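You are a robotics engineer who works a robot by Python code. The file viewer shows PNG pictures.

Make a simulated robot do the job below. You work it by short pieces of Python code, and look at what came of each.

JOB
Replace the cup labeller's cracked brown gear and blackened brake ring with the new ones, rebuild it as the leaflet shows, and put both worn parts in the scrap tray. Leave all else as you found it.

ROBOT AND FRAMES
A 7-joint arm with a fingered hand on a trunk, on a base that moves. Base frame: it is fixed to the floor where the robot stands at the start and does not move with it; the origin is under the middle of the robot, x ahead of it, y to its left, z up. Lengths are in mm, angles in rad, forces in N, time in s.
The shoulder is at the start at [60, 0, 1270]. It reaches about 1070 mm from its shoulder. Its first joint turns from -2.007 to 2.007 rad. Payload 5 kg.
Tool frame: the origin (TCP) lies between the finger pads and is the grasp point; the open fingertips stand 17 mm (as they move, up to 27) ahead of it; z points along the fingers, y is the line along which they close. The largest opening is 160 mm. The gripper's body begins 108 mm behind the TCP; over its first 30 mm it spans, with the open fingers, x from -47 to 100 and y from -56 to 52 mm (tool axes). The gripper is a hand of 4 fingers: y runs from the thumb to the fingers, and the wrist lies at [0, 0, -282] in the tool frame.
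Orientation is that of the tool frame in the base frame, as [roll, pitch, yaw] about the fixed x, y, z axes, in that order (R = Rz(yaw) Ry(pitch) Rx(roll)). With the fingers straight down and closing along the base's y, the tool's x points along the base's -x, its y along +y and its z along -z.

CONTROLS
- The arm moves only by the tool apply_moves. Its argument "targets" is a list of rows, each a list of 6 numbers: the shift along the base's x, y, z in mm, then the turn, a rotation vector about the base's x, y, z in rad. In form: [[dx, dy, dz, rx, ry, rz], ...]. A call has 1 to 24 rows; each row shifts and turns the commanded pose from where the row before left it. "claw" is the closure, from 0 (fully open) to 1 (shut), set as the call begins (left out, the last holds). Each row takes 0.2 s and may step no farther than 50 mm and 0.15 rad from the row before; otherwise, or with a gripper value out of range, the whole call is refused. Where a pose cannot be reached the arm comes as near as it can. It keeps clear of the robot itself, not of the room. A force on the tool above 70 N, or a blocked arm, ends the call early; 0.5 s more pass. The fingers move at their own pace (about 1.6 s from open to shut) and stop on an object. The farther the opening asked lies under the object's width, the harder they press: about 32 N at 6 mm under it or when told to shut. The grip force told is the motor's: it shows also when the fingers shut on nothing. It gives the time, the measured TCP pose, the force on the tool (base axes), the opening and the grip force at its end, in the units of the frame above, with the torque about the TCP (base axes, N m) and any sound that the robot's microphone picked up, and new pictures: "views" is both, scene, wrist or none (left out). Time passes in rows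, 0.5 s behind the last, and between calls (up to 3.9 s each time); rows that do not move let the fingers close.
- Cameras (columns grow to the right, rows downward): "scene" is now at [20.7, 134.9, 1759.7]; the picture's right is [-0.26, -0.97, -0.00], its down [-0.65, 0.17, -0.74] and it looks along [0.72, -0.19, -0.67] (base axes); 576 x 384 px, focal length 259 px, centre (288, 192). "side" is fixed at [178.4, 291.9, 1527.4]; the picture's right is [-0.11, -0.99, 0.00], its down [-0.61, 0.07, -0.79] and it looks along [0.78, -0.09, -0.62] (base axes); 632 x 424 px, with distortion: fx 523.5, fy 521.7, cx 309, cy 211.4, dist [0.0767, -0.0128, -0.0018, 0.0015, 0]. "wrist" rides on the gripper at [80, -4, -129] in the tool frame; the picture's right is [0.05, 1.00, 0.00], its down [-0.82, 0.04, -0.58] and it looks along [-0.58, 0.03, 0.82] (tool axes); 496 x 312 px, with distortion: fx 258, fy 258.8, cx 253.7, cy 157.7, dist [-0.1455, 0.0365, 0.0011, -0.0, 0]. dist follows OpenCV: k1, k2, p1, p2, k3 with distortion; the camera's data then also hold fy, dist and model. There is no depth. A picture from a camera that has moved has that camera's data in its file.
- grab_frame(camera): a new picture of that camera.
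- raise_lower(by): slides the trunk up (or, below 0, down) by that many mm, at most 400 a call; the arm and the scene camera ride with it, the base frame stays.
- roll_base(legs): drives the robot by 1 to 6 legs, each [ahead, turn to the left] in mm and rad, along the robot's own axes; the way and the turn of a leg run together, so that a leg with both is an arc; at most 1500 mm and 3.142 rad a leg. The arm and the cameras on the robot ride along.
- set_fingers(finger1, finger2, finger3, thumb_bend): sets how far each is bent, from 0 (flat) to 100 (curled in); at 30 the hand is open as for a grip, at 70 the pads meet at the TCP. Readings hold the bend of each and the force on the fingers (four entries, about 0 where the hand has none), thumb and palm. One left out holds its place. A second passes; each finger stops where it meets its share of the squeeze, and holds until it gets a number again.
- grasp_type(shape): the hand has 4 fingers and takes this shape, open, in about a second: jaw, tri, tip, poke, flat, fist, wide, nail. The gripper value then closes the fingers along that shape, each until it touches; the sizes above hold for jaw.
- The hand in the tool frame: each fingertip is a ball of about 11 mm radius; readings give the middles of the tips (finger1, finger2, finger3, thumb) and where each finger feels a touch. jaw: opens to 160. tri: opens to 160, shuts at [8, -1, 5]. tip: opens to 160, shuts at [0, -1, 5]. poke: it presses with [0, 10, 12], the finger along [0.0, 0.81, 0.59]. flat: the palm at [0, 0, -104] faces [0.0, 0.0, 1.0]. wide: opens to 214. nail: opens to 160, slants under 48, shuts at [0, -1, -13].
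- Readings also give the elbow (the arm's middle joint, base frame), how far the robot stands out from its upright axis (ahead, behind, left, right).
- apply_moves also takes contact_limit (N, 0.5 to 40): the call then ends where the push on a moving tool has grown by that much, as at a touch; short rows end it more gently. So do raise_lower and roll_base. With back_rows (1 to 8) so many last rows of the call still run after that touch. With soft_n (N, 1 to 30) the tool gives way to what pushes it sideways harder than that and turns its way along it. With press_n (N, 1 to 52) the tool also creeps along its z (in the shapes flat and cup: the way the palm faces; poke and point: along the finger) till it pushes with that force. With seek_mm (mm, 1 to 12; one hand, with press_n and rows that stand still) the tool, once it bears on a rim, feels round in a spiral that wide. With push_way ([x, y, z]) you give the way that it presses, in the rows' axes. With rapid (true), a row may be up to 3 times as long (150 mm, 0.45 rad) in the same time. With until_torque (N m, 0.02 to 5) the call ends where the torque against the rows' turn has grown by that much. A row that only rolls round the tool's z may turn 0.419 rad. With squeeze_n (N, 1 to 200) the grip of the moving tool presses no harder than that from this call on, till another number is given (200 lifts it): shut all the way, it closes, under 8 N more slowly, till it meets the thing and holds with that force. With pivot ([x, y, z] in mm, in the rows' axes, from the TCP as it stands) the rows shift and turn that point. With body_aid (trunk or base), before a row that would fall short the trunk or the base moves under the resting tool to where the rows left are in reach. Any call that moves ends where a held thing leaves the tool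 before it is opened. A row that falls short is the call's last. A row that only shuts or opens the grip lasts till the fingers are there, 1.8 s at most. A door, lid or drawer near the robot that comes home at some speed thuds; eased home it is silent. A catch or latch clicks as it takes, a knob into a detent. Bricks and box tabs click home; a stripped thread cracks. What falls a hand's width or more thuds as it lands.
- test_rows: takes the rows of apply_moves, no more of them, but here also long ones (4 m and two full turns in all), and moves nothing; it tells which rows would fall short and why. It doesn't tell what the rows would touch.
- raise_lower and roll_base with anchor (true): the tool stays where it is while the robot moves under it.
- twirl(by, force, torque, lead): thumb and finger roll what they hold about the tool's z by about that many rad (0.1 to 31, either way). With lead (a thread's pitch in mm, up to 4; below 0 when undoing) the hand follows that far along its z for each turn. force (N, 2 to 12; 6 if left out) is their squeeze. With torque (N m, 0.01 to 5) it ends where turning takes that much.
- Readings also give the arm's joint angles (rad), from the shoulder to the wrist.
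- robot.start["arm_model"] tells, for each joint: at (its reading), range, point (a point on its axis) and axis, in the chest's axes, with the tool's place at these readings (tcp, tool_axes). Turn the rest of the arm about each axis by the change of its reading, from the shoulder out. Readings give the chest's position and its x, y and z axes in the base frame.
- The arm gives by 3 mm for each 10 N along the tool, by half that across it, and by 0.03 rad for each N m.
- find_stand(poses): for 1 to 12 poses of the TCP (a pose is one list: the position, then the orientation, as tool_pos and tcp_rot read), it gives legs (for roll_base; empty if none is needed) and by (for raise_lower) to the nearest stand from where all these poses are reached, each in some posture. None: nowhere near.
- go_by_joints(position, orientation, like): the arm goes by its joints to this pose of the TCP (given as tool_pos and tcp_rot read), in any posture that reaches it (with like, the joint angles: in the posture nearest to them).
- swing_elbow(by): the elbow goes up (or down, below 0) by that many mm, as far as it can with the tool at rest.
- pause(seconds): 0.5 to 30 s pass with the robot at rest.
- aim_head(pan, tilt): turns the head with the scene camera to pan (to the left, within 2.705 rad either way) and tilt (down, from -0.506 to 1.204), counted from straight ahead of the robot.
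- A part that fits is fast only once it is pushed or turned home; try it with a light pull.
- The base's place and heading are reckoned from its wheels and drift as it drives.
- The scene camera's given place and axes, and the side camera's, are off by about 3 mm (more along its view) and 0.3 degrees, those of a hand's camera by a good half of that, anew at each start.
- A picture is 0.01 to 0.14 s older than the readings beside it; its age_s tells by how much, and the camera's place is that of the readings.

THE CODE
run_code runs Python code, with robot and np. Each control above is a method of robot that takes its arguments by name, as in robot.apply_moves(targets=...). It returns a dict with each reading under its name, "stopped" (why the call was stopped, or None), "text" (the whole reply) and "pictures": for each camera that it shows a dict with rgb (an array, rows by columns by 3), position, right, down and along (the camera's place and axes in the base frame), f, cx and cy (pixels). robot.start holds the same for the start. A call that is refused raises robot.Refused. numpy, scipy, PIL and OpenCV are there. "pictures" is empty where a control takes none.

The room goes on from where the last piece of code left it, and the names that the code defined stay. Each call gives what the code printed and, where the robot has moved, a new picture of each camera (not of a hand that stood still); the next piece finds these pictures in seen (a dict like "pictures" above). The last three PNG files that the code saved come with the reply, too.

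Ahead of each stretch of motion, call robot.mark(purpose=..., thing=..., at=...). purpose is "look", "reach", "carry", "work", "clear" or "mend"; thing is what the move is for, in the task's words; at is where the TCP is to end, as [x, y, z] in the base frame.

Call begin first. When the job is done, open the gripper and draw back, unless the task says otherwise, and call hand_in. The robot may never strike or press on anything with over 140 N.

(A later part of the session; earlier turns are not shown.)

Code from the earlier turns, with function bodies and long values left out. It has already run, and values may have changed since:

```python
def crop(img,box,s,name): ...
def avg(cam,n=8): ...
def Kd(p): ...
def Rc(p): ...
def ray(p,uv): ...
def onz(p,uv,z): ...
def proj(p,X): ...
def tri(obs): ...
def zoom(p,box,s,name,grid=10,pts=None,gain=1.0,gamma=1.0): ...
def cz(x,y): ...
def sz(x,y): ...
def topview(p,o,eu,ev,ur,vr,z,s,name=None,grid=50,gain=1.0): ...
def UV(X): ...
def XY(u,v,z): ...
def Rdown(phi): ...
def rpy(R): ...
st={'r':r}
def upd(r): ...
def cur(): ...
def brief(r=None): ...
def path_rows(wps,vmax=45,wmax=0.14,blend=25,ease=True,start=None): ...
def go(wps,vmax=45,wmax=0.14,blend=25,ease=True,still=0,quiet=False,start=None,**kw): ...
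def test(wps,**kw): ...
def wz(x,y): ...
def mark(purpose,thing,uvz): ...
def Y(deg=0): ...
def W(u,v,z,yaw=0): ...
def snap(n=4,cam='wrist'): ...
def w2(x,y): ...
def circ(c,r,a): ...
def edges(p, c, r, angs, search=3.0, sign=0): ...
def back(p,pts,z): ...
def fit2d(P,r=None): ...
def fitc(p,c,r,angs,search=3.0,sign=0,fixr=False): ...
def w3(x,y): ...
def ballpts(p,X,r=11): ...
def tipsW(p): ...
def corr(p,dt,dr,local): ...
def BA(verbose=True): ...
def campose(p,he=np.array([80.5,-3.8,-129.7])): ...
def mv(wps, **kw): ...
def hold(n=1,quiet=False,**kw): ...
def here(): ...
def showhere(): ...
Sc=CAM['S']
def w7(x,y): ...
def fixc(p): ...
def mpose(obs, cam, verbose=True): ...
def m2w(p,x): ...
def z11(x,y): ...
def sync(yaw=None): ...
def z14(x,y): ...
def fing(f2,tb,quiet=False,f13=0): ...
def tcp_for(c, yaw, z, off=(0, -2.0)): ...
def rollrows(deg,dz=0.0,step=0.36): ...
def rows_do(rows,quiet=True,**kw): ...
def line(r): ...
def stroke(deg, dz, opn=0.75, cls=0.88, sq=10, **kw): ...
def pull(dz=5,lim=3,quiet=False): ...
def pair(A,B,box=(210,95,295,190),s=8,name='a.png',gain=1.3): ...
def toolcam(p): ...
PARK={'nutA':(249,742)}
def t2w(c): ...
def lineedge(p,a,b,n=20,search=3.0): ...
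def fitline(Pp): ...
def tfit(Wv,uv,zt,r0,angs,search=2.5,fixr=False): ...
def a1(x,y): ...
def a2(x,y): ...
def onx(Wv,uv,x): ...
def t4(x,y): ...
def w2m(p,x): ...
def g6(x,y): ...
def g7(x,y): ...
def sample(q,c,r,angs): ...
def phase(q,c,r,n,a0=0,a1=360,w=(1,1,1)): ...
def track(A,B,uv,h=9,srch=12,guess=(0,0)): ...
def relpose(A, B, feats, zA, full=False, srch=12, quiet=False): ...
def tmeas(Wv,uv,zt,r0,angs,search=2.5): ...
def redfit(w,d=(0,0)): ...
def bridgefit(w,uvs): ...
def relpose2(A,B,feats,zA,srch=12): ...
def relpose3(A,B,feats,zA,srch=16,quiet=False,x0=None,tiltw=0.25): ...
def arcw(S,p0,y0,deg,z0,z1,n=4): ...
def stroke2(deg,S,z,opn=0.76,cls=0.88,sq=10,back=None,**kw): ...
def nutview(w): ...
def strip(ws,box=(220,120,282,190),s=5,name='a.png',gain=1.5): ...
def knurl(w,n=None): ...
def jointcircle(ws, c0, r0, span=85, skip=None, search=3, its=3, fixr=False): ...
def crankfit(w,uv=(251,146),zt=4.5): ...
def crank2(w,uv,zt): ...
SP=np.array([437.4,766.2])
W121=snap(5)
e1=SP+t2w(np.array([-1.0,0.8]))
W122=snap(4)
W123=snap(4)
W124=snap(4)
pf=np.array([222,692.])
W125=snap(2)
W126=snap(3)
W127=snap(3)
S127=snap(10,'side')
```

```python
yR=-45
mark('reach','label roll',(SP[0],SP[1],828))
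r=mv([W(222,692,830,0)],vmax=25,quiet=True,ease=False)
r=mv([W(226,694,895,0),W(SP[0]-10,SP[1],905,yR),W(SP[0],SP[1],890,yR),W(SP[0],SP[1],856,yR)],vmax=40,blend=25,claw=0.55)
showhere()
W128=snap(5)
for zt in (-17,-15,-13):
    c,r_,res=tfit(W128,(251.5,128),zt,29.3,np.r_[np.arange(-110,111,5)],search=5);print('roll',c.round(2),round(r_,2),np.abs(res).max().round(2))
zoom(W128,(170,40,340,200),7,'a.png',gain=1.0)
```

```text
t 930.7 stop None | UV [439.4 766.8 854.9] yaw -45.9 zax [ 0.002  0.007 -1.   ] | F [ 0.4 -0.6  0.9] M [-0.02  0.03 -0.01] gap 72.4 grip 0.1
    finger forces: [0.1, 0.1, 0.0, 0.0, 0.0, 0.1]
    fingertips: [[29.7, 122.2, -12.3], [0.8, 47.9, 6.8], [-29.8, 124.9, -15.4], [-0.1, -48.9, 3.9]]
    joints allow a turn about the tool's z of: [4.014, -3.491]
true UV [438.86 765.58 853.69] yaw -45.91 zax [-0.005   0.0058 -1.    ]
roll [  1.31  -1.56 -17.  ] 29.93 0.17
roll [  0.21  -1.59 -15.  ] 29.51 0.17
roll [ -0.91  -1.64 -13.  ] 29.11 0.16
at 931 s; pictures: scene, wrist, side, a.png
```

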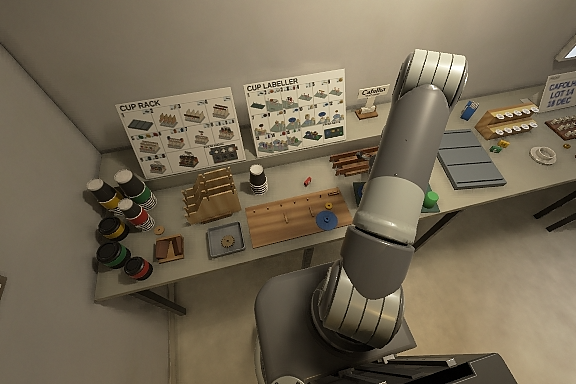

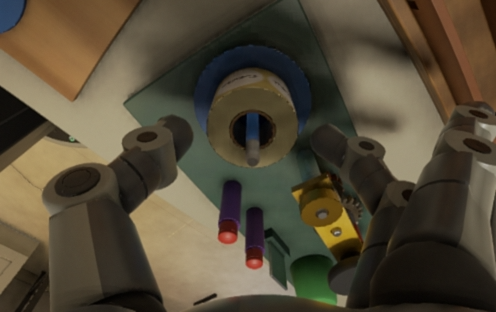

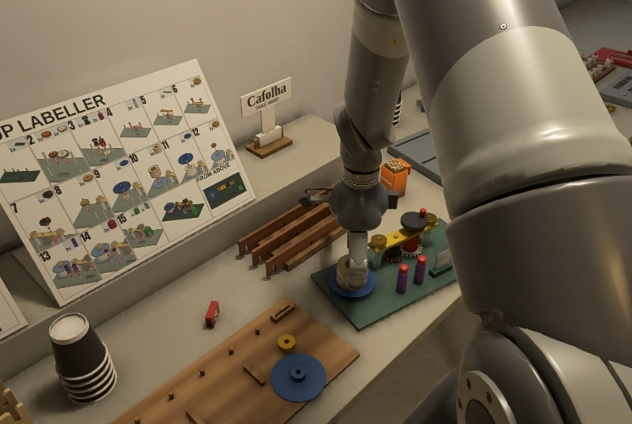

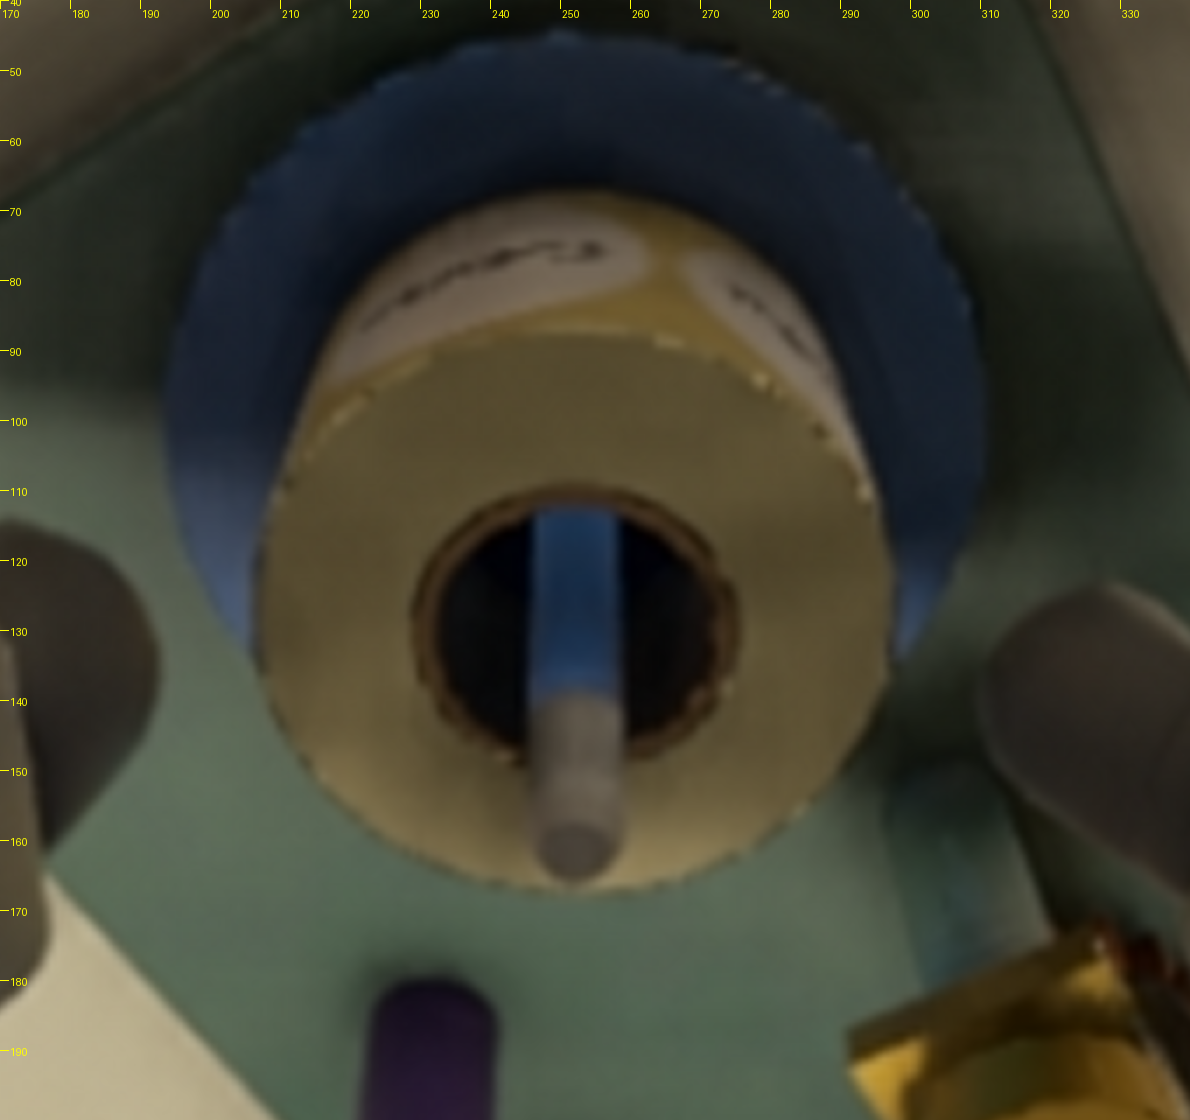

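```python
e1=SP+t2w(np.array([-1.4,-0.1]))
r=mv([W(e1[0],e1[1],848,yR),W(e1[0],e1[1],828.5,yR)],vmax=9,blend=2,quiet=True,claw=0.57)
W129=snap(3)
r=hold(3,claw=0.72,squeeze_n=12)
W130=snap(4)
mark('carry','label roll',(303,695,815))
r=mv([W(e1[0],e1[1],846,yR)],vmax=4,contact_limit=5)
W131=snap(4)
strip([W129,W130,W131],box=(180,70,325,215),s=3.6,gain=1.3)
```

```text
t 933.8 stop None | UV [438.4 767.8 827.6] yaw -45.8 zax [ 0.002  0.007 -1.   ] | F [1.5 0.5 0. ] M [ 0.08 -0.05  0.01] gap 52.4 grip 12.1
    mean force: [0.6, -0.12, 0.78]
    finger forces: [0.0, 8.4, 0.0, 0.0, 6.6, 0.0]
    fingertips: [[30.1, 95.8, 4.0], [0.6, 33.0, -7.9], [-29.8, 95.4, 4.8], [-0.3, -35.2, -10.1]]
    touch: [-, [-0.5, 28.1, -6.3], -, [-0.3, -28.8, -9.8]]
    joints allow a turn about the tool's z of: [4.014, -3.665]
t 935.3 stop None | UV [436.6 767.  846.2] yaw -45.9 zax [ 0.002  0.007 -1.   ] | F [ 0.2  0.9 -0.7] M [ 0.04 -0.02  0.01] gap 51.0 grip 12.4
    finger forces: [0.0, 8.9, 0.1, 0.0, 8.2, 0.1]
    fingertips: [[29.3, 95.0, 4.2], [-0.1, 32.2, -8.6], [-29.7, 95.3, 5.9], [-0.2, -35.5, -10.9]]
    touch: [-, [-0.8, 27.8, -6.4], -, [0.0, -28.9, -5.0]]
    joints allow a turn about the tool's z of: [4.014, -3.665]
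at 935 s; pictures: scene, wrist, side, a.png
```

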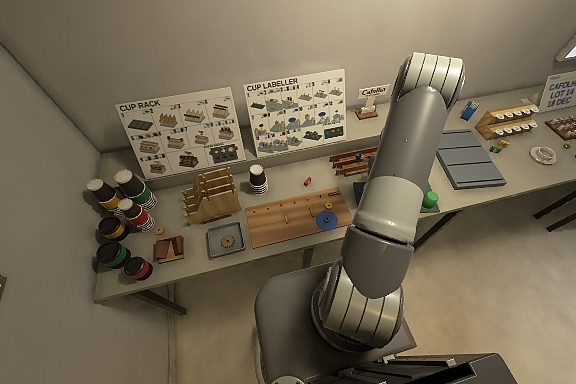

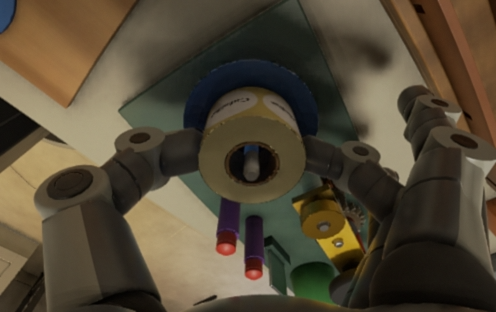

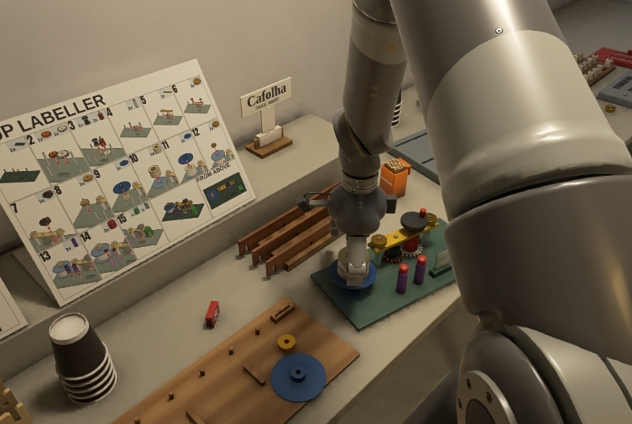

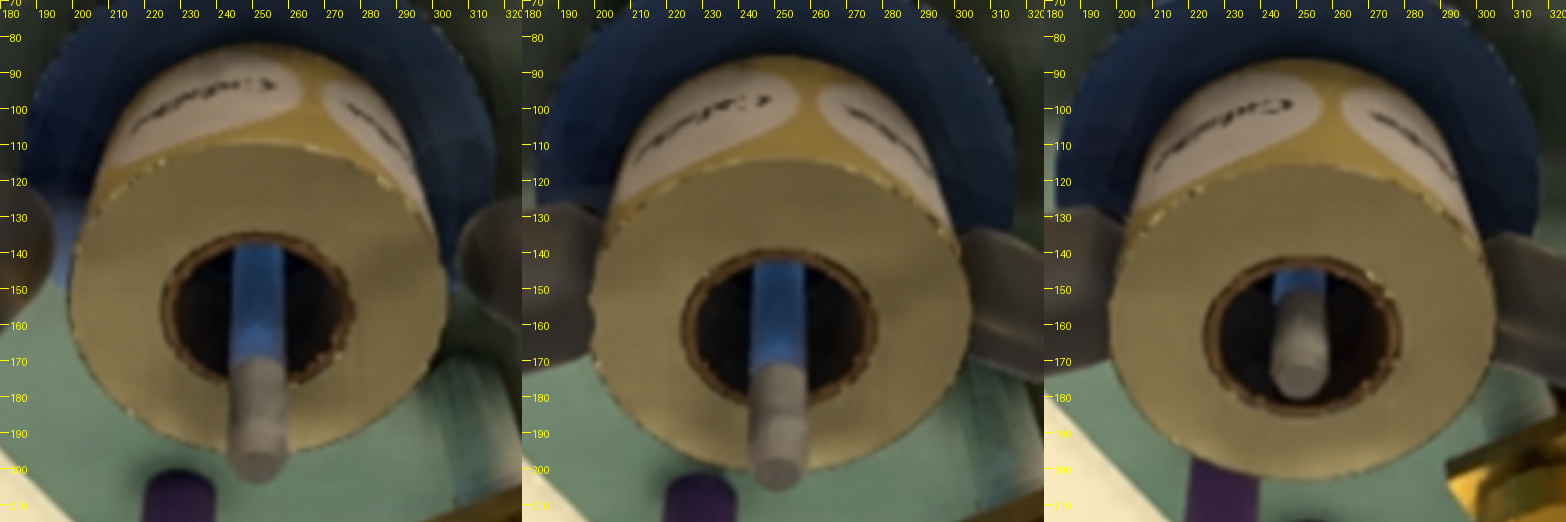

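```python
pr=np.array([303,696.])
r=mv([W(e1[0],e1[1],916,yR),W(pr[0],pr[1],912,0),W(pr[0],pr[1],822,0)],vmax=30,blend=14)
r=upd(robot.set_fingers(finger1=0,finger3=0))
W132=snap(2)
r=mv([W(pr[0],pr[1],803,0)],vmax=3,contact_limit=4)
W133=snap(3)
S133=snap(10,'side')
zoom(S133,(315,240,395,310),12,'b.png',gain=1.2)
strip([W131,W132,W133],box=(180,70,325,215),s=3.6,gain=1.3)
```

```text
t 938.1 stop None | UV [304.1 694.6 822.7] yaw -1.0 zax [-0.008  0.008 -1.   ] | F [-0.5 -0.5 -0.5] M [0.03 0.   0.  ] gap 51.1 grip 11.8
    finger forces: [0.1, 8.3, 0.1, 0.1, 8.3, 0.1]
    fingertips: [[29.3, 95.0, 4.2], [-0.1, 32.2, -8.6], [-30.1, 94.3, 4.7], [-0.2, -35.5, -10.9]]
    touch: [-, [-1.1, 27.9, -6.3], -, [-0.2, -29.3, -6.1]]
    joints allow a turn about the tool's z of: [4.887, -3.316]
t 940.9 stop stopped in row 7: the force on the tool changed by as much as was asked; the commanded pose now lies on the row's line, as far along as the tool got | UV [303.5 695.6 810.7] yaw -1.0 zax [-0.006  0.009 -1.   ] | F [0.1 0.2 0.8] M [0.   0.02 0.01] gap 139.9 grip 8.9
    finger forces: [0.0, 8.7, 0.0, 0.1, 8.8, 0.1]
    fingertips: [[29.8, 113.8, -7.2], [0.2, 32.9, -10.0], [-30.3, 114.7, -7.0], [-0.6, -36.8, -12.5]]
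    touch: [-, [-0.3, 27.2, -4.1], -, [0.2, -28.9, -5.9]]
    joints allow a turn about the tool's z of: [4.887, -3.491]
    stopped in row 7: the force on the tool changed by as much as was asked; the commanded pose now lies on the row's line, as far along as the tool got
at 941 s; pictures: scene, wrist, side, b.png, a.png
```

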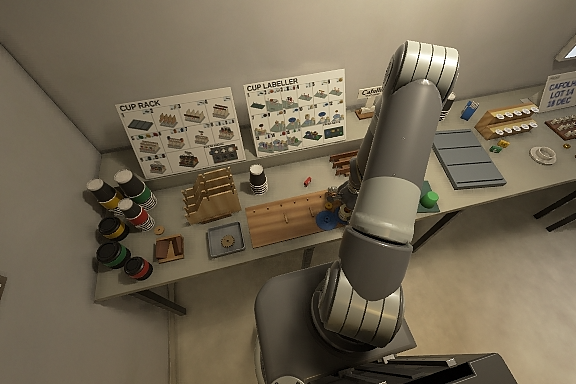

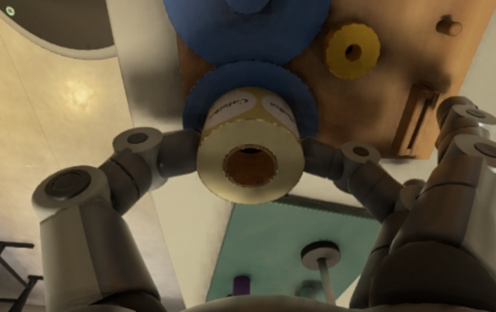

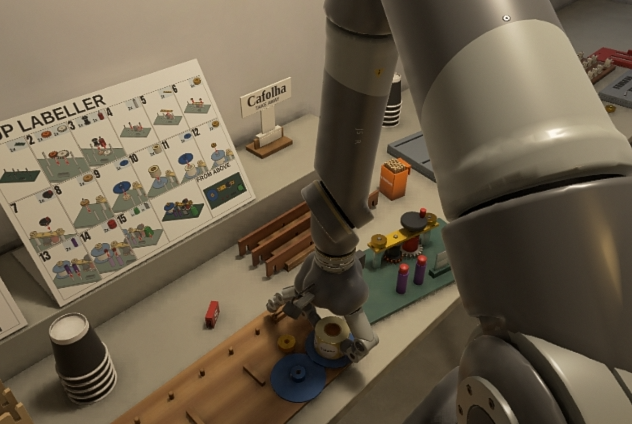

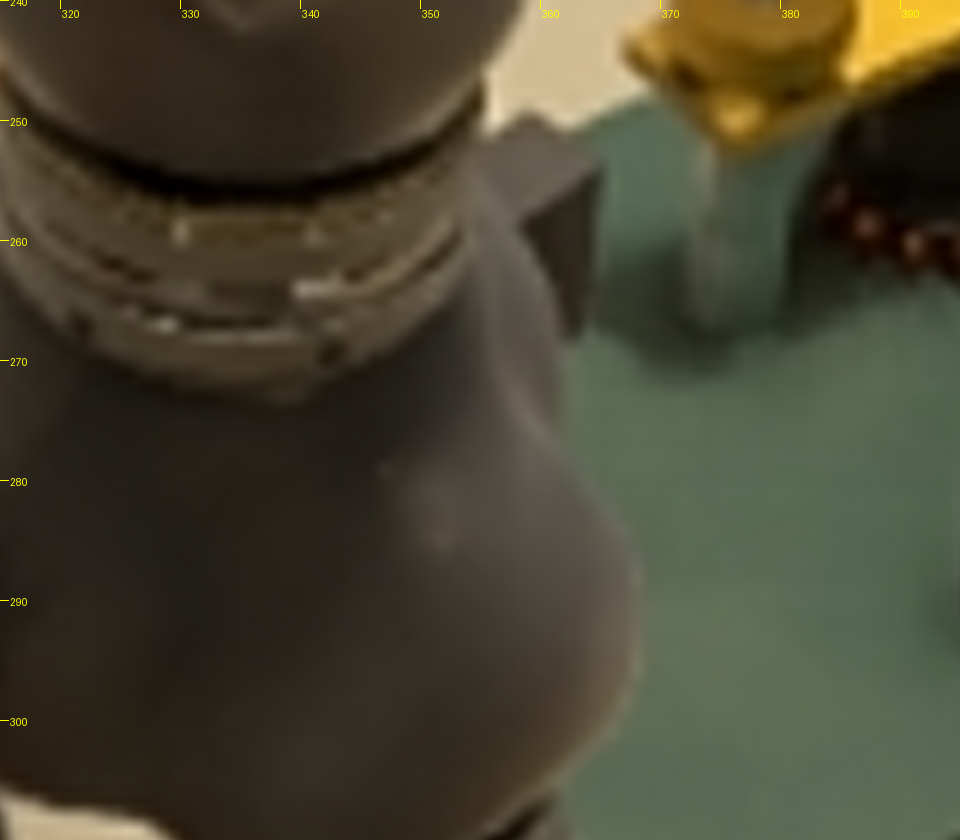

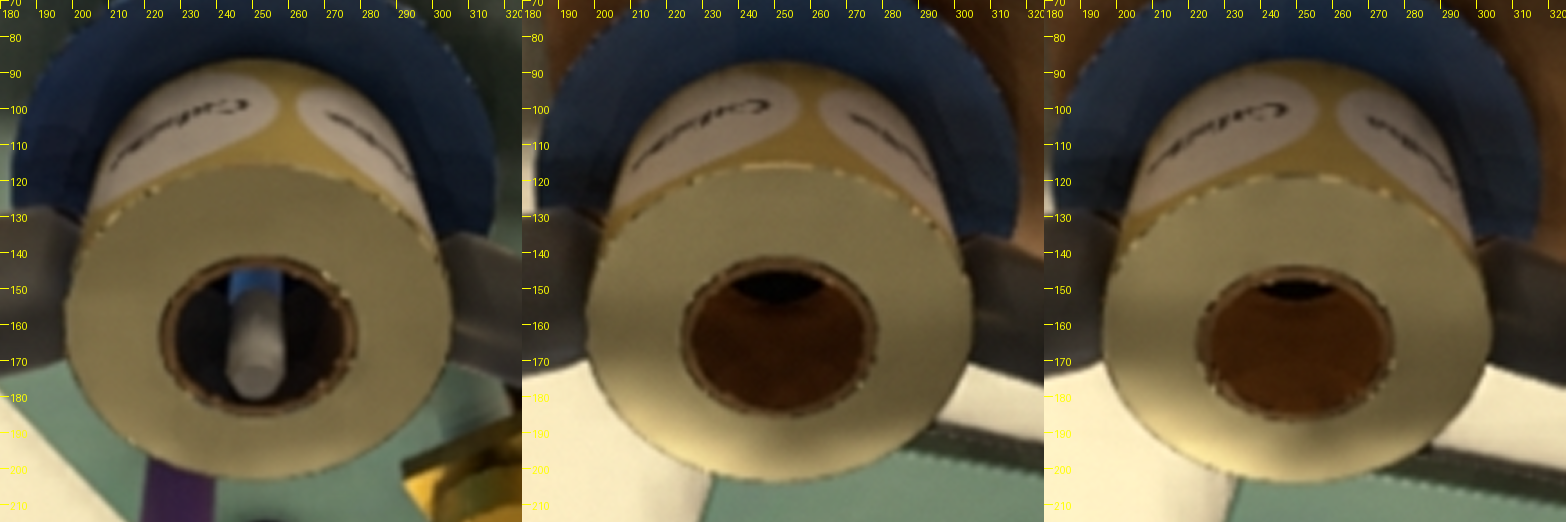

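```python
q=fixc(W133)
for nm,uv,zz in (('base FL',(233,203),792),('base BL',(378,216),792),('board BR',(430,159),787),('board R',(310,156),787),('ring',(320.5,252),800),('nut',(353,52),798.5),('upper hub',(247,-5),801)):
    print(nm,UV(onz(q,uv,zz)).round(1))
q=fixc(W127)
for nm,uv,zz in (('base FL',(242,263),792),('board FR',(203,239),787),('board R',(350,240),787),('rail f',(308,60),798.5),('rail b',(398,66),798.5),('hub',(251,147),801)):
    print(nm,UV(onz(q,uv,zz)).round(1))
zoom(W133,(170,0,400,312),3.6,'a.png',gain=1.4,grid=20)
```

```text
base FL [372.9 680.9 792. ]
base BL [386.5 806.1 792. ]
board BR [328.9 833.4 787. ]
board R [329.3 736.9 787. ]
ring [425.8 760.5 800. ]
nut [253.1 747.5 798.5]
upper hub [228.4 689.7 801. ]
base FL [355.7 684.6 792. ]
board FR [328.8 650.3 787. ]
board R [326.7 779.9 787. ]
rail f [174.4 715.5 798.5]
rail b [173.6 763.3 798.5]
hub [224.8 688.9 801. ]
at 941 s; pictures: a.png
```

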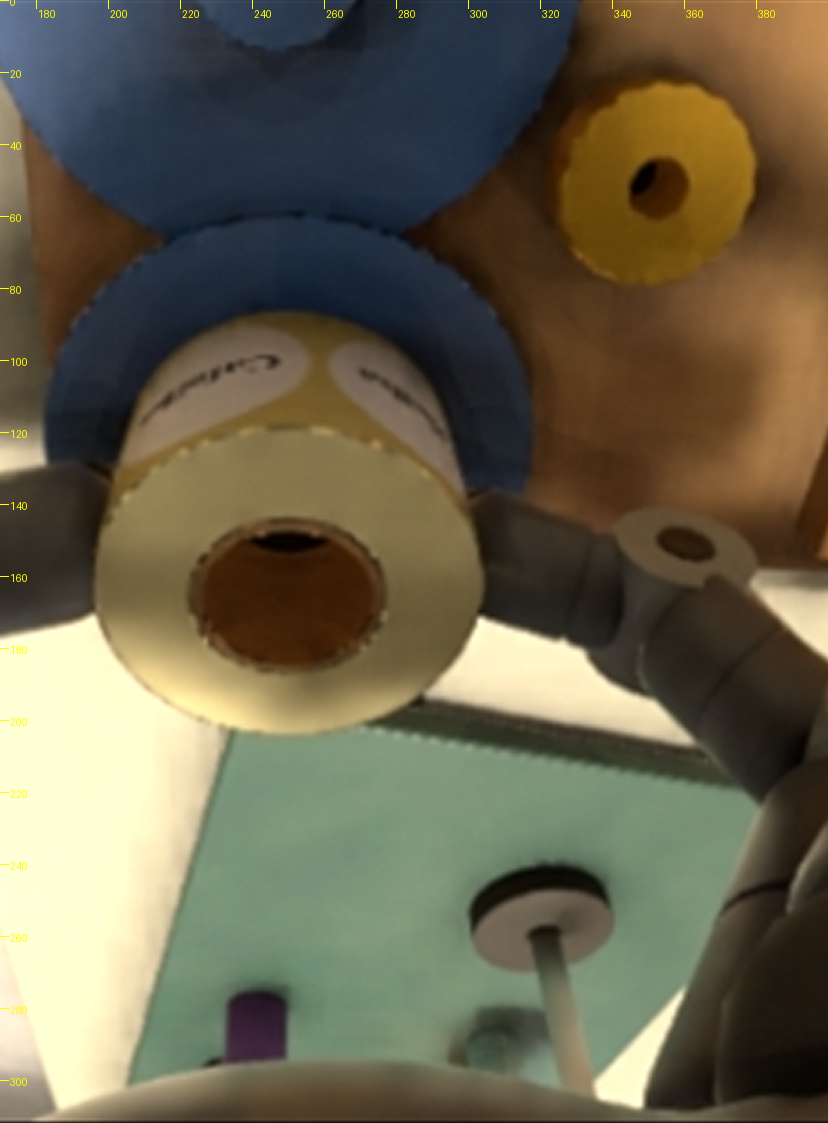

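```python
st['cmd']=(XY(pr[0],pr[1],810.5),Y(0))
pr2=np.array([311,729.])
mark('mend','label roll',(pr2[0],pr2[1],808))
r=mv([W(pr[0],pr[1],822,0),W(pr2[0],pr2[1],822,0),W(pr2[0],pr2[1],816,0)],vmax=10,blend=5,quiet=True)
r=mv([W(pr2[0],pr2[1],802,0)],vmax=2.5,contact_limit=4,ease=False)
W134=snap(3)
zoom(W134,(130,0,400,312),3.2,'a.png',gain=1.4,grid=20)
```

```text
t 943.5 stop stopped in row 3: the force on the tool changed by as much as was asked; the commanded pose now lies on the row's line, as far along as the tool got | UV [312.6 730.2 816.1] yaw -1.0 zax [-0.008  0.008 -1.   ] | F [-0.1  0.6  1.2] M [0.01 0.01 0.03] gap 140.0 grip 8.8
    finger forces: [0.1, 9.3, 0.0, 0.0, 9.1, 0.0]
    fingertips: [[29.8, 113.8, -7.2], [-0.5, 33.4, -10.7], [-30.3, 114.7, -7.0], [-0.5, -38.2, -12.1]]
    touch: [-, [0.4, 28.1, -10.5], -, [0.1, -30.2, -5.9]]
    joints allow a turn about the tool's z of: [4.887, -3.316]
    stopped in row 3: the force on the tool changed by as much as was asked; the commanded pose now lies on the row's line, as far along as the tool got
at 943 s; pictures: scene, wrist, side, a.png
```

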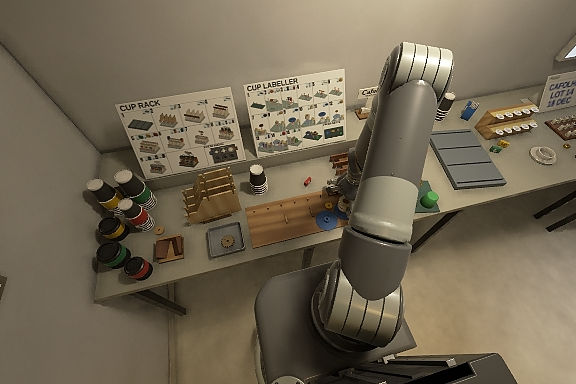

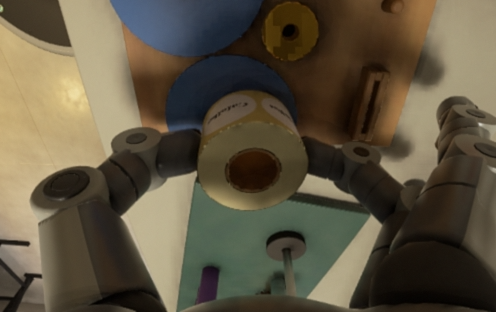

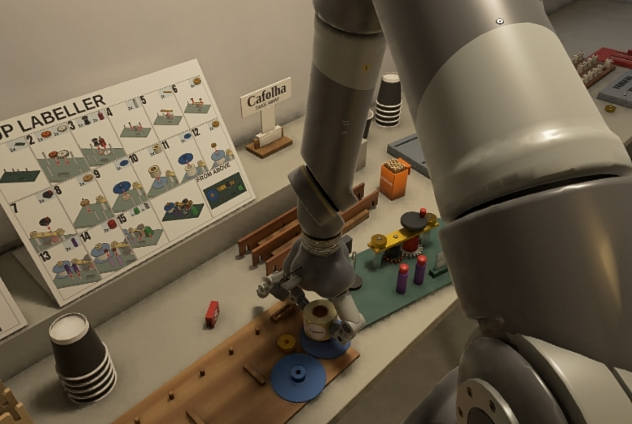

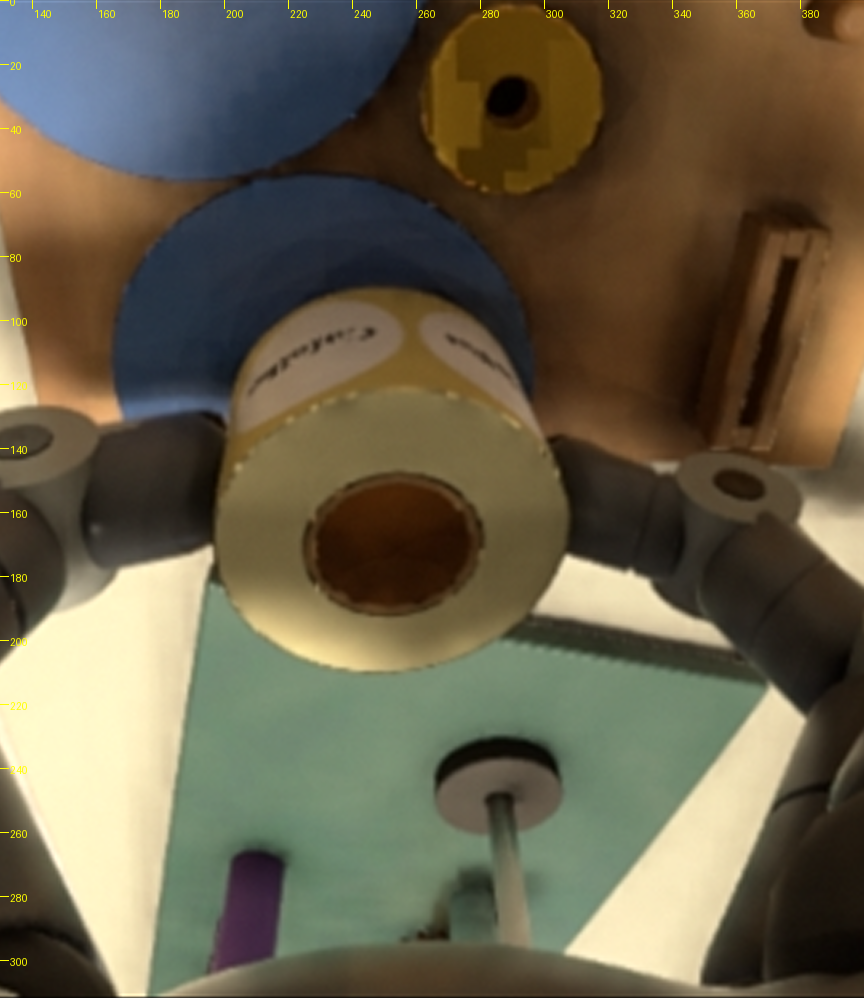

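```python
st['cmd']=(XY(pr2[0],pr2[1],815.5),Y(0))
pr3=np.array([120,735.])
mark('mend','label roll',(pr3[0],pr3[1],806))
r=mv([W(pr2[0],pr2[1],850,0)],vmax=12,quiet=True)
W135=snap(3)
zoom(W135,(130,0,400,312),3.2,'a.png',gain=1.4,grid=20)
```

```text
at 945 s; pictures: scene, wrist, side, a.png
```

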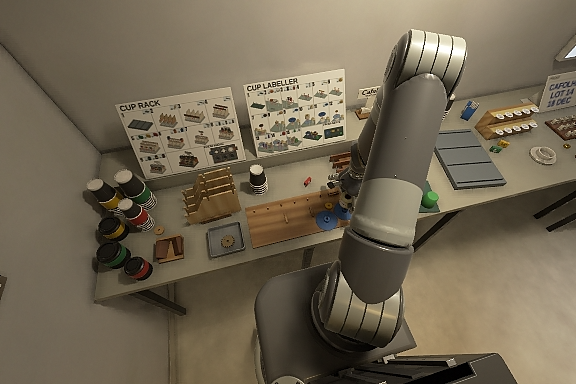

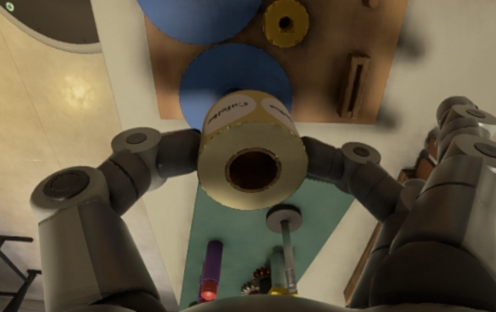

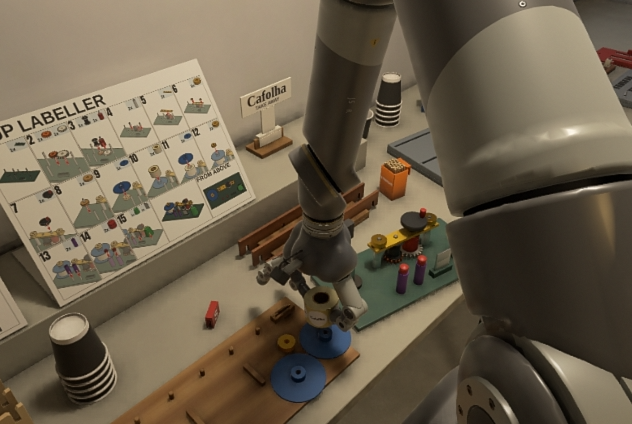

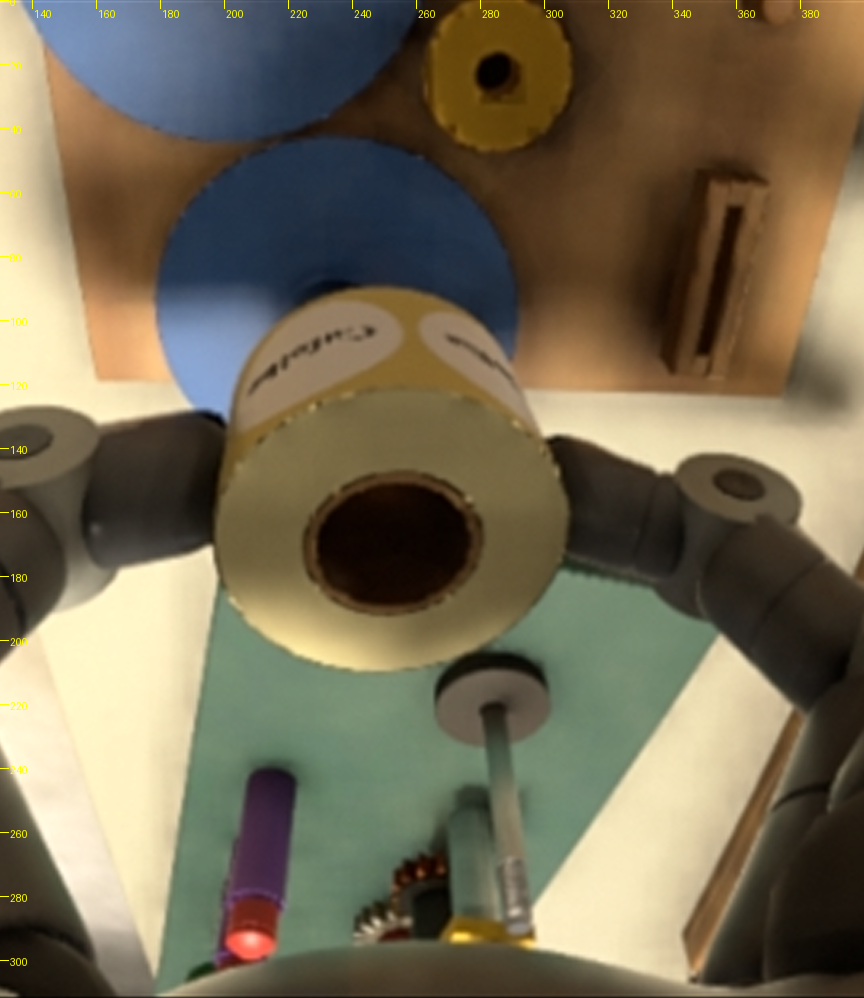

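```python
r=mv([W(pr3[0],pr3[1],850,0),W(pr3[0],pr3[1],815,0)],vmax=34,blend=20,quiet=True)
r=mv([W(pr3[0],pr3[1],798,0)],vmax=2.8,contact_limit=4,ease=False)
W136=snap(3)
zz=cur()[0][2];st['cmd']=(XY(pr3[0],pr3[1],zz),Y(0))
strip([W135,W136],box=(180,70,325,215),s=4.6,gain=1.3)
```

```text
t 949.2 stop stopped in row 7: the force on the tool changed by as much as was asked; the commanded pose now lies on the row's line, as far along as the tool got | UV [121.7 735.6 804. ] yaw -0.7 zax [-0.005  0.006 -1.   ] | F [ 0.5 -0.4  1.1] M [ 0.05 -0.03  0.  ] gap 140.1 grip 8.5
    finger forces: [0.1, 9.0, 0.0, 0.0, 8.8, 0.0]
    fingertips: [[29.8, 113.8, -7.2], [0.1, 32.7, -9.6], [-30.3, 114.7, -7.0], [-0.2, -37.0, -12.1]]
    touch: [-, [-2.2, 28.2, -9.8], -, [-0.8, -28.9, -8.1]]
    joints allow a turn about the tool's z of: [4.538, -4.014]
    stopped in row 7: the force on the tool changed by as much as was asked; the commanded pose now lies on the row's line, as far along as the tool got
at 949 s; pictures: scene, wrist, side, a.png
```

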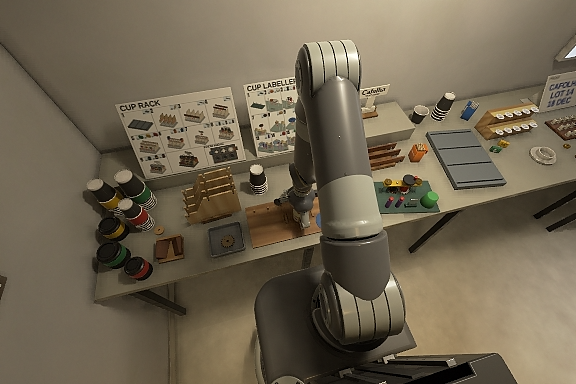

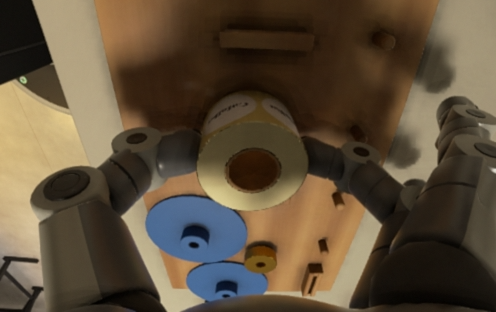

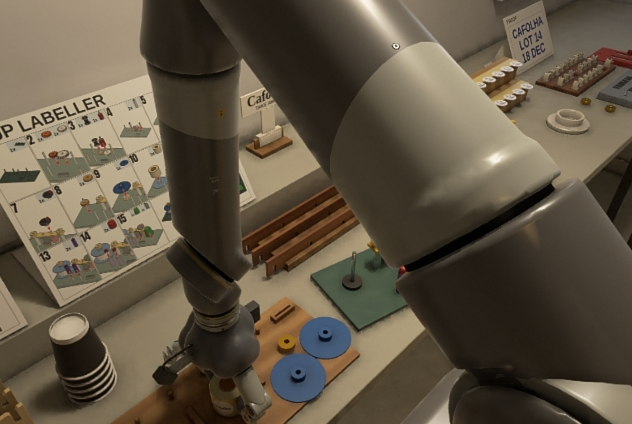

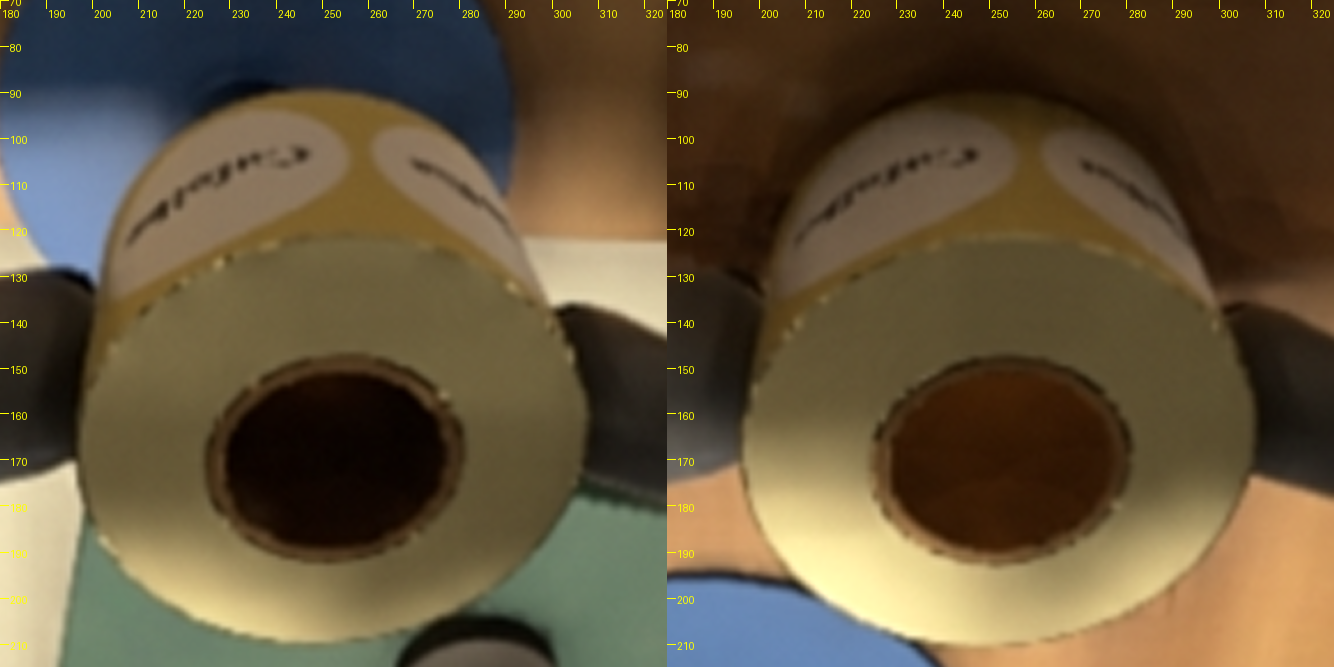

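```python
PARK['roll']=(120,735,804,0)
mark('clear','label roll',(120,735,880))
r=hold(2,claw=0.60)
W137=snap(3)
def onu(q,uv,u):
    r_=ray(q,uv);o=np.array(q['position']);a=UV(o);d=UV(r_);t=(u-a[0])/d[0];return (a+t*d).round(1)
q=toolcam(W121)
print('open 0.78: thumb',onu(q,(149,139),-13),onu(q,(75,182),-14),'f2',onu(q,(350,151),-11))
q=toolcam(W123)
print('shut: thumb',onu(q,(167,139),-13),onu(q,(85,177),-14),'f2',onu(q,(335,148),-11),onu(q,(395,190),-12),'f1',onu(q,(445,103),-41),onu(q,(472,141),-42))
q=toolcam(W127)
print('open f1',onu(q,(488,116),-41),onu(q,(487,150),-42))
x=jointcircle([W133,W134,W135],(436,766,799),19,span=85,search=7)
S137=snap(10,'side')
zoom(S137,(325,240,385,300),14,'b.png',gain=1.3)
```

```text
t 950.6 stop None | UV [121.7 735.4 803.9] yaw -0.7 zax [-0.005  0.006 -1.   ] | F [-0.1 -0.8  0.2] M [-0.02 -0.01  0.  ] gap 63.7 grip 0.0
    mean force: [0.1, 0.12, 0.37]
    finger forces: [0.0, 0.0, 0.0, 0.0, 0.0, 0.1]
    fingertips: [[29.8, 124.5, -14.5], [0.9, 41.6, -0.1], [-28.9, 124.0, -13.9], [-0.5, -43.8, -1.7]]
    joints allow a turn about the tool's z of: [4.538, -4.014]
open 0.78: thumb [-13.  -53.1  22. ] [-14.  -71.9  57.5] f2 [-11.   48.5  22. ]
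shut: thumb [-13.  -44.1  21.4] [-14.  -69.3  54.2] f2 [-11.   41.   19.8] [-12.   59.   52.2] f1 [-41.   89.6  21.8] [-42.   74.2  59.7]
open f1 [-41.  105.2  33. ] [-42.   75.9  65.2]
[435.53 762.45 800.98  18.84] rms 0.5 [35, 35, 35]
at 951 s; pictures: scene, wrist, side, b.png
```

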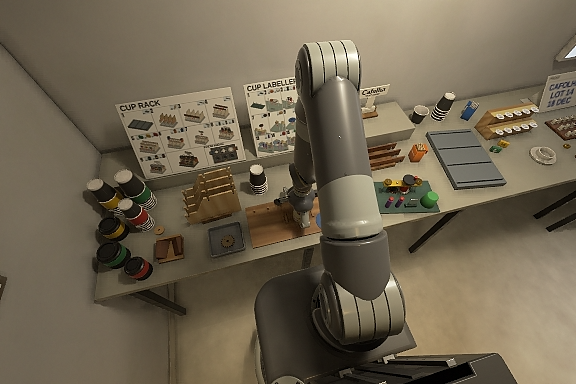

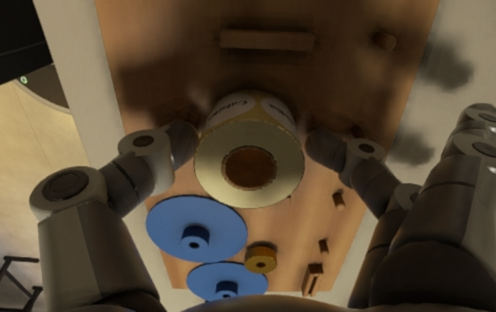

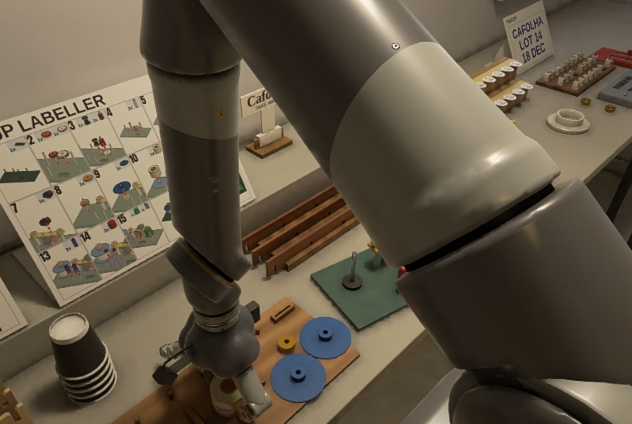

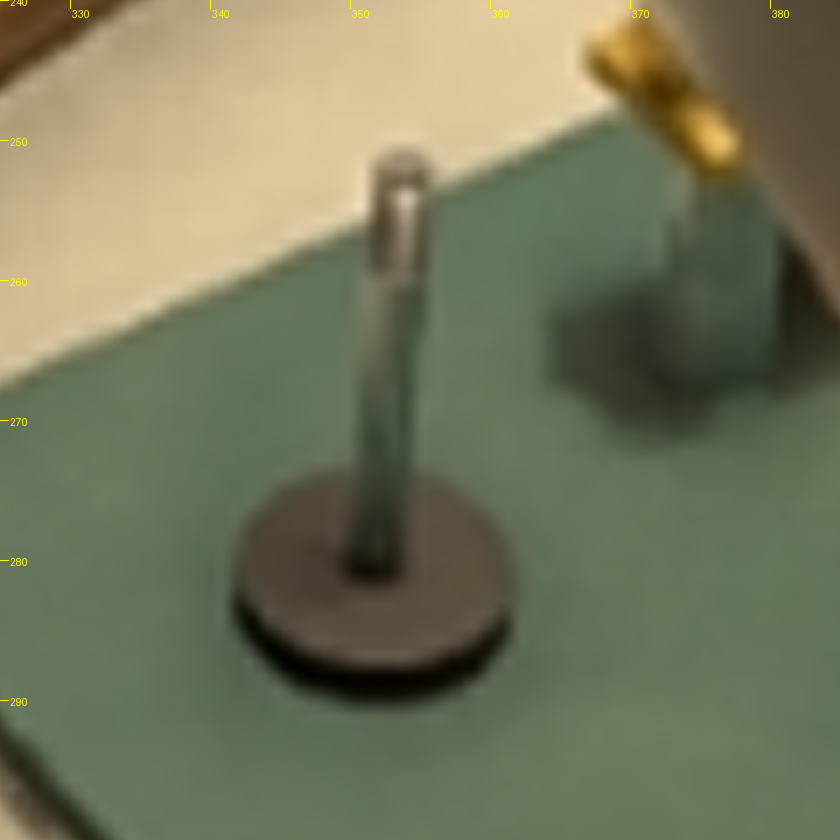

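```python
q=fixc(W135)
print([UV(onz(q,uv,799.5)).round(1).tolist() for uv in ((351,57),(369,57),(355,117),(341,117))])
yW=53
mark('reach','brake ring',(SP[0],SP[1],797.5))
r=mv([W(120,735,850,0)],vmax=22,quiet=True,ease=False)
r=mv([W(128,737,900,3),W(SP[0]-10,SP[1],905,yW),W(SP[0],SP[1],890,yW),W(SP[0],SP[1],822,yW)],vmax=42,blend=25,claw=0.72)
showhere()
W138=snap(5)
for zt in (-24,-22,-20):
    c,r_,res=tfit(W138,(251.5,124),zt,19,np.r_[np.arange(-110,-20,5),np.arange(20,111,5)],search=5);print('ring',c.round(2),round(r_,2),np.abs(res).max().round(2))
zoom(W138,(0,0,496,312),3,'a.png',gain=1.3,grid=20)
```

```text
[[271.7, 793.2, 799.5], [270.6, 806.2, 799.5], [317.1, 806.8, 799.5], [317.7, 795.4, 799.5]]
t 954.5 stop None | UV [437.6 765.5 821.6] yaw 52.0 zax [-0.009 -0.001 -1.   ] | F [-0.1  0.1 -0.5] M [ 0.01 -0.02 -0.01] gap 46.4 grip 0.0
    finger forces: [0.0, 0.1, 0.1, 0.1, 0.0, 0.0]
    fingertips: [[30.0, 122.6, -13.1], [0.1, 33.0, -11.4], [-30.1, 124.3, -14.1], [0.2, -33.8, -13.8]]
    joints allow a turn about the tool's z of: [5.76, -1.92]
true UV [438.42 765.38 820.53] yaw 51.93 zax [-0.0047 -0.0069 -1.    ]
ring [  2.14  -1.93 -24.  ] 18.94 0.27
ring [  0.92  -2.   -22.  ] 18.8 0.25
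ring [ -0.16  -2.03 -20.  ] 18.56 0.25
at 954 s; pictures: scene, wrist, side, a.png
```

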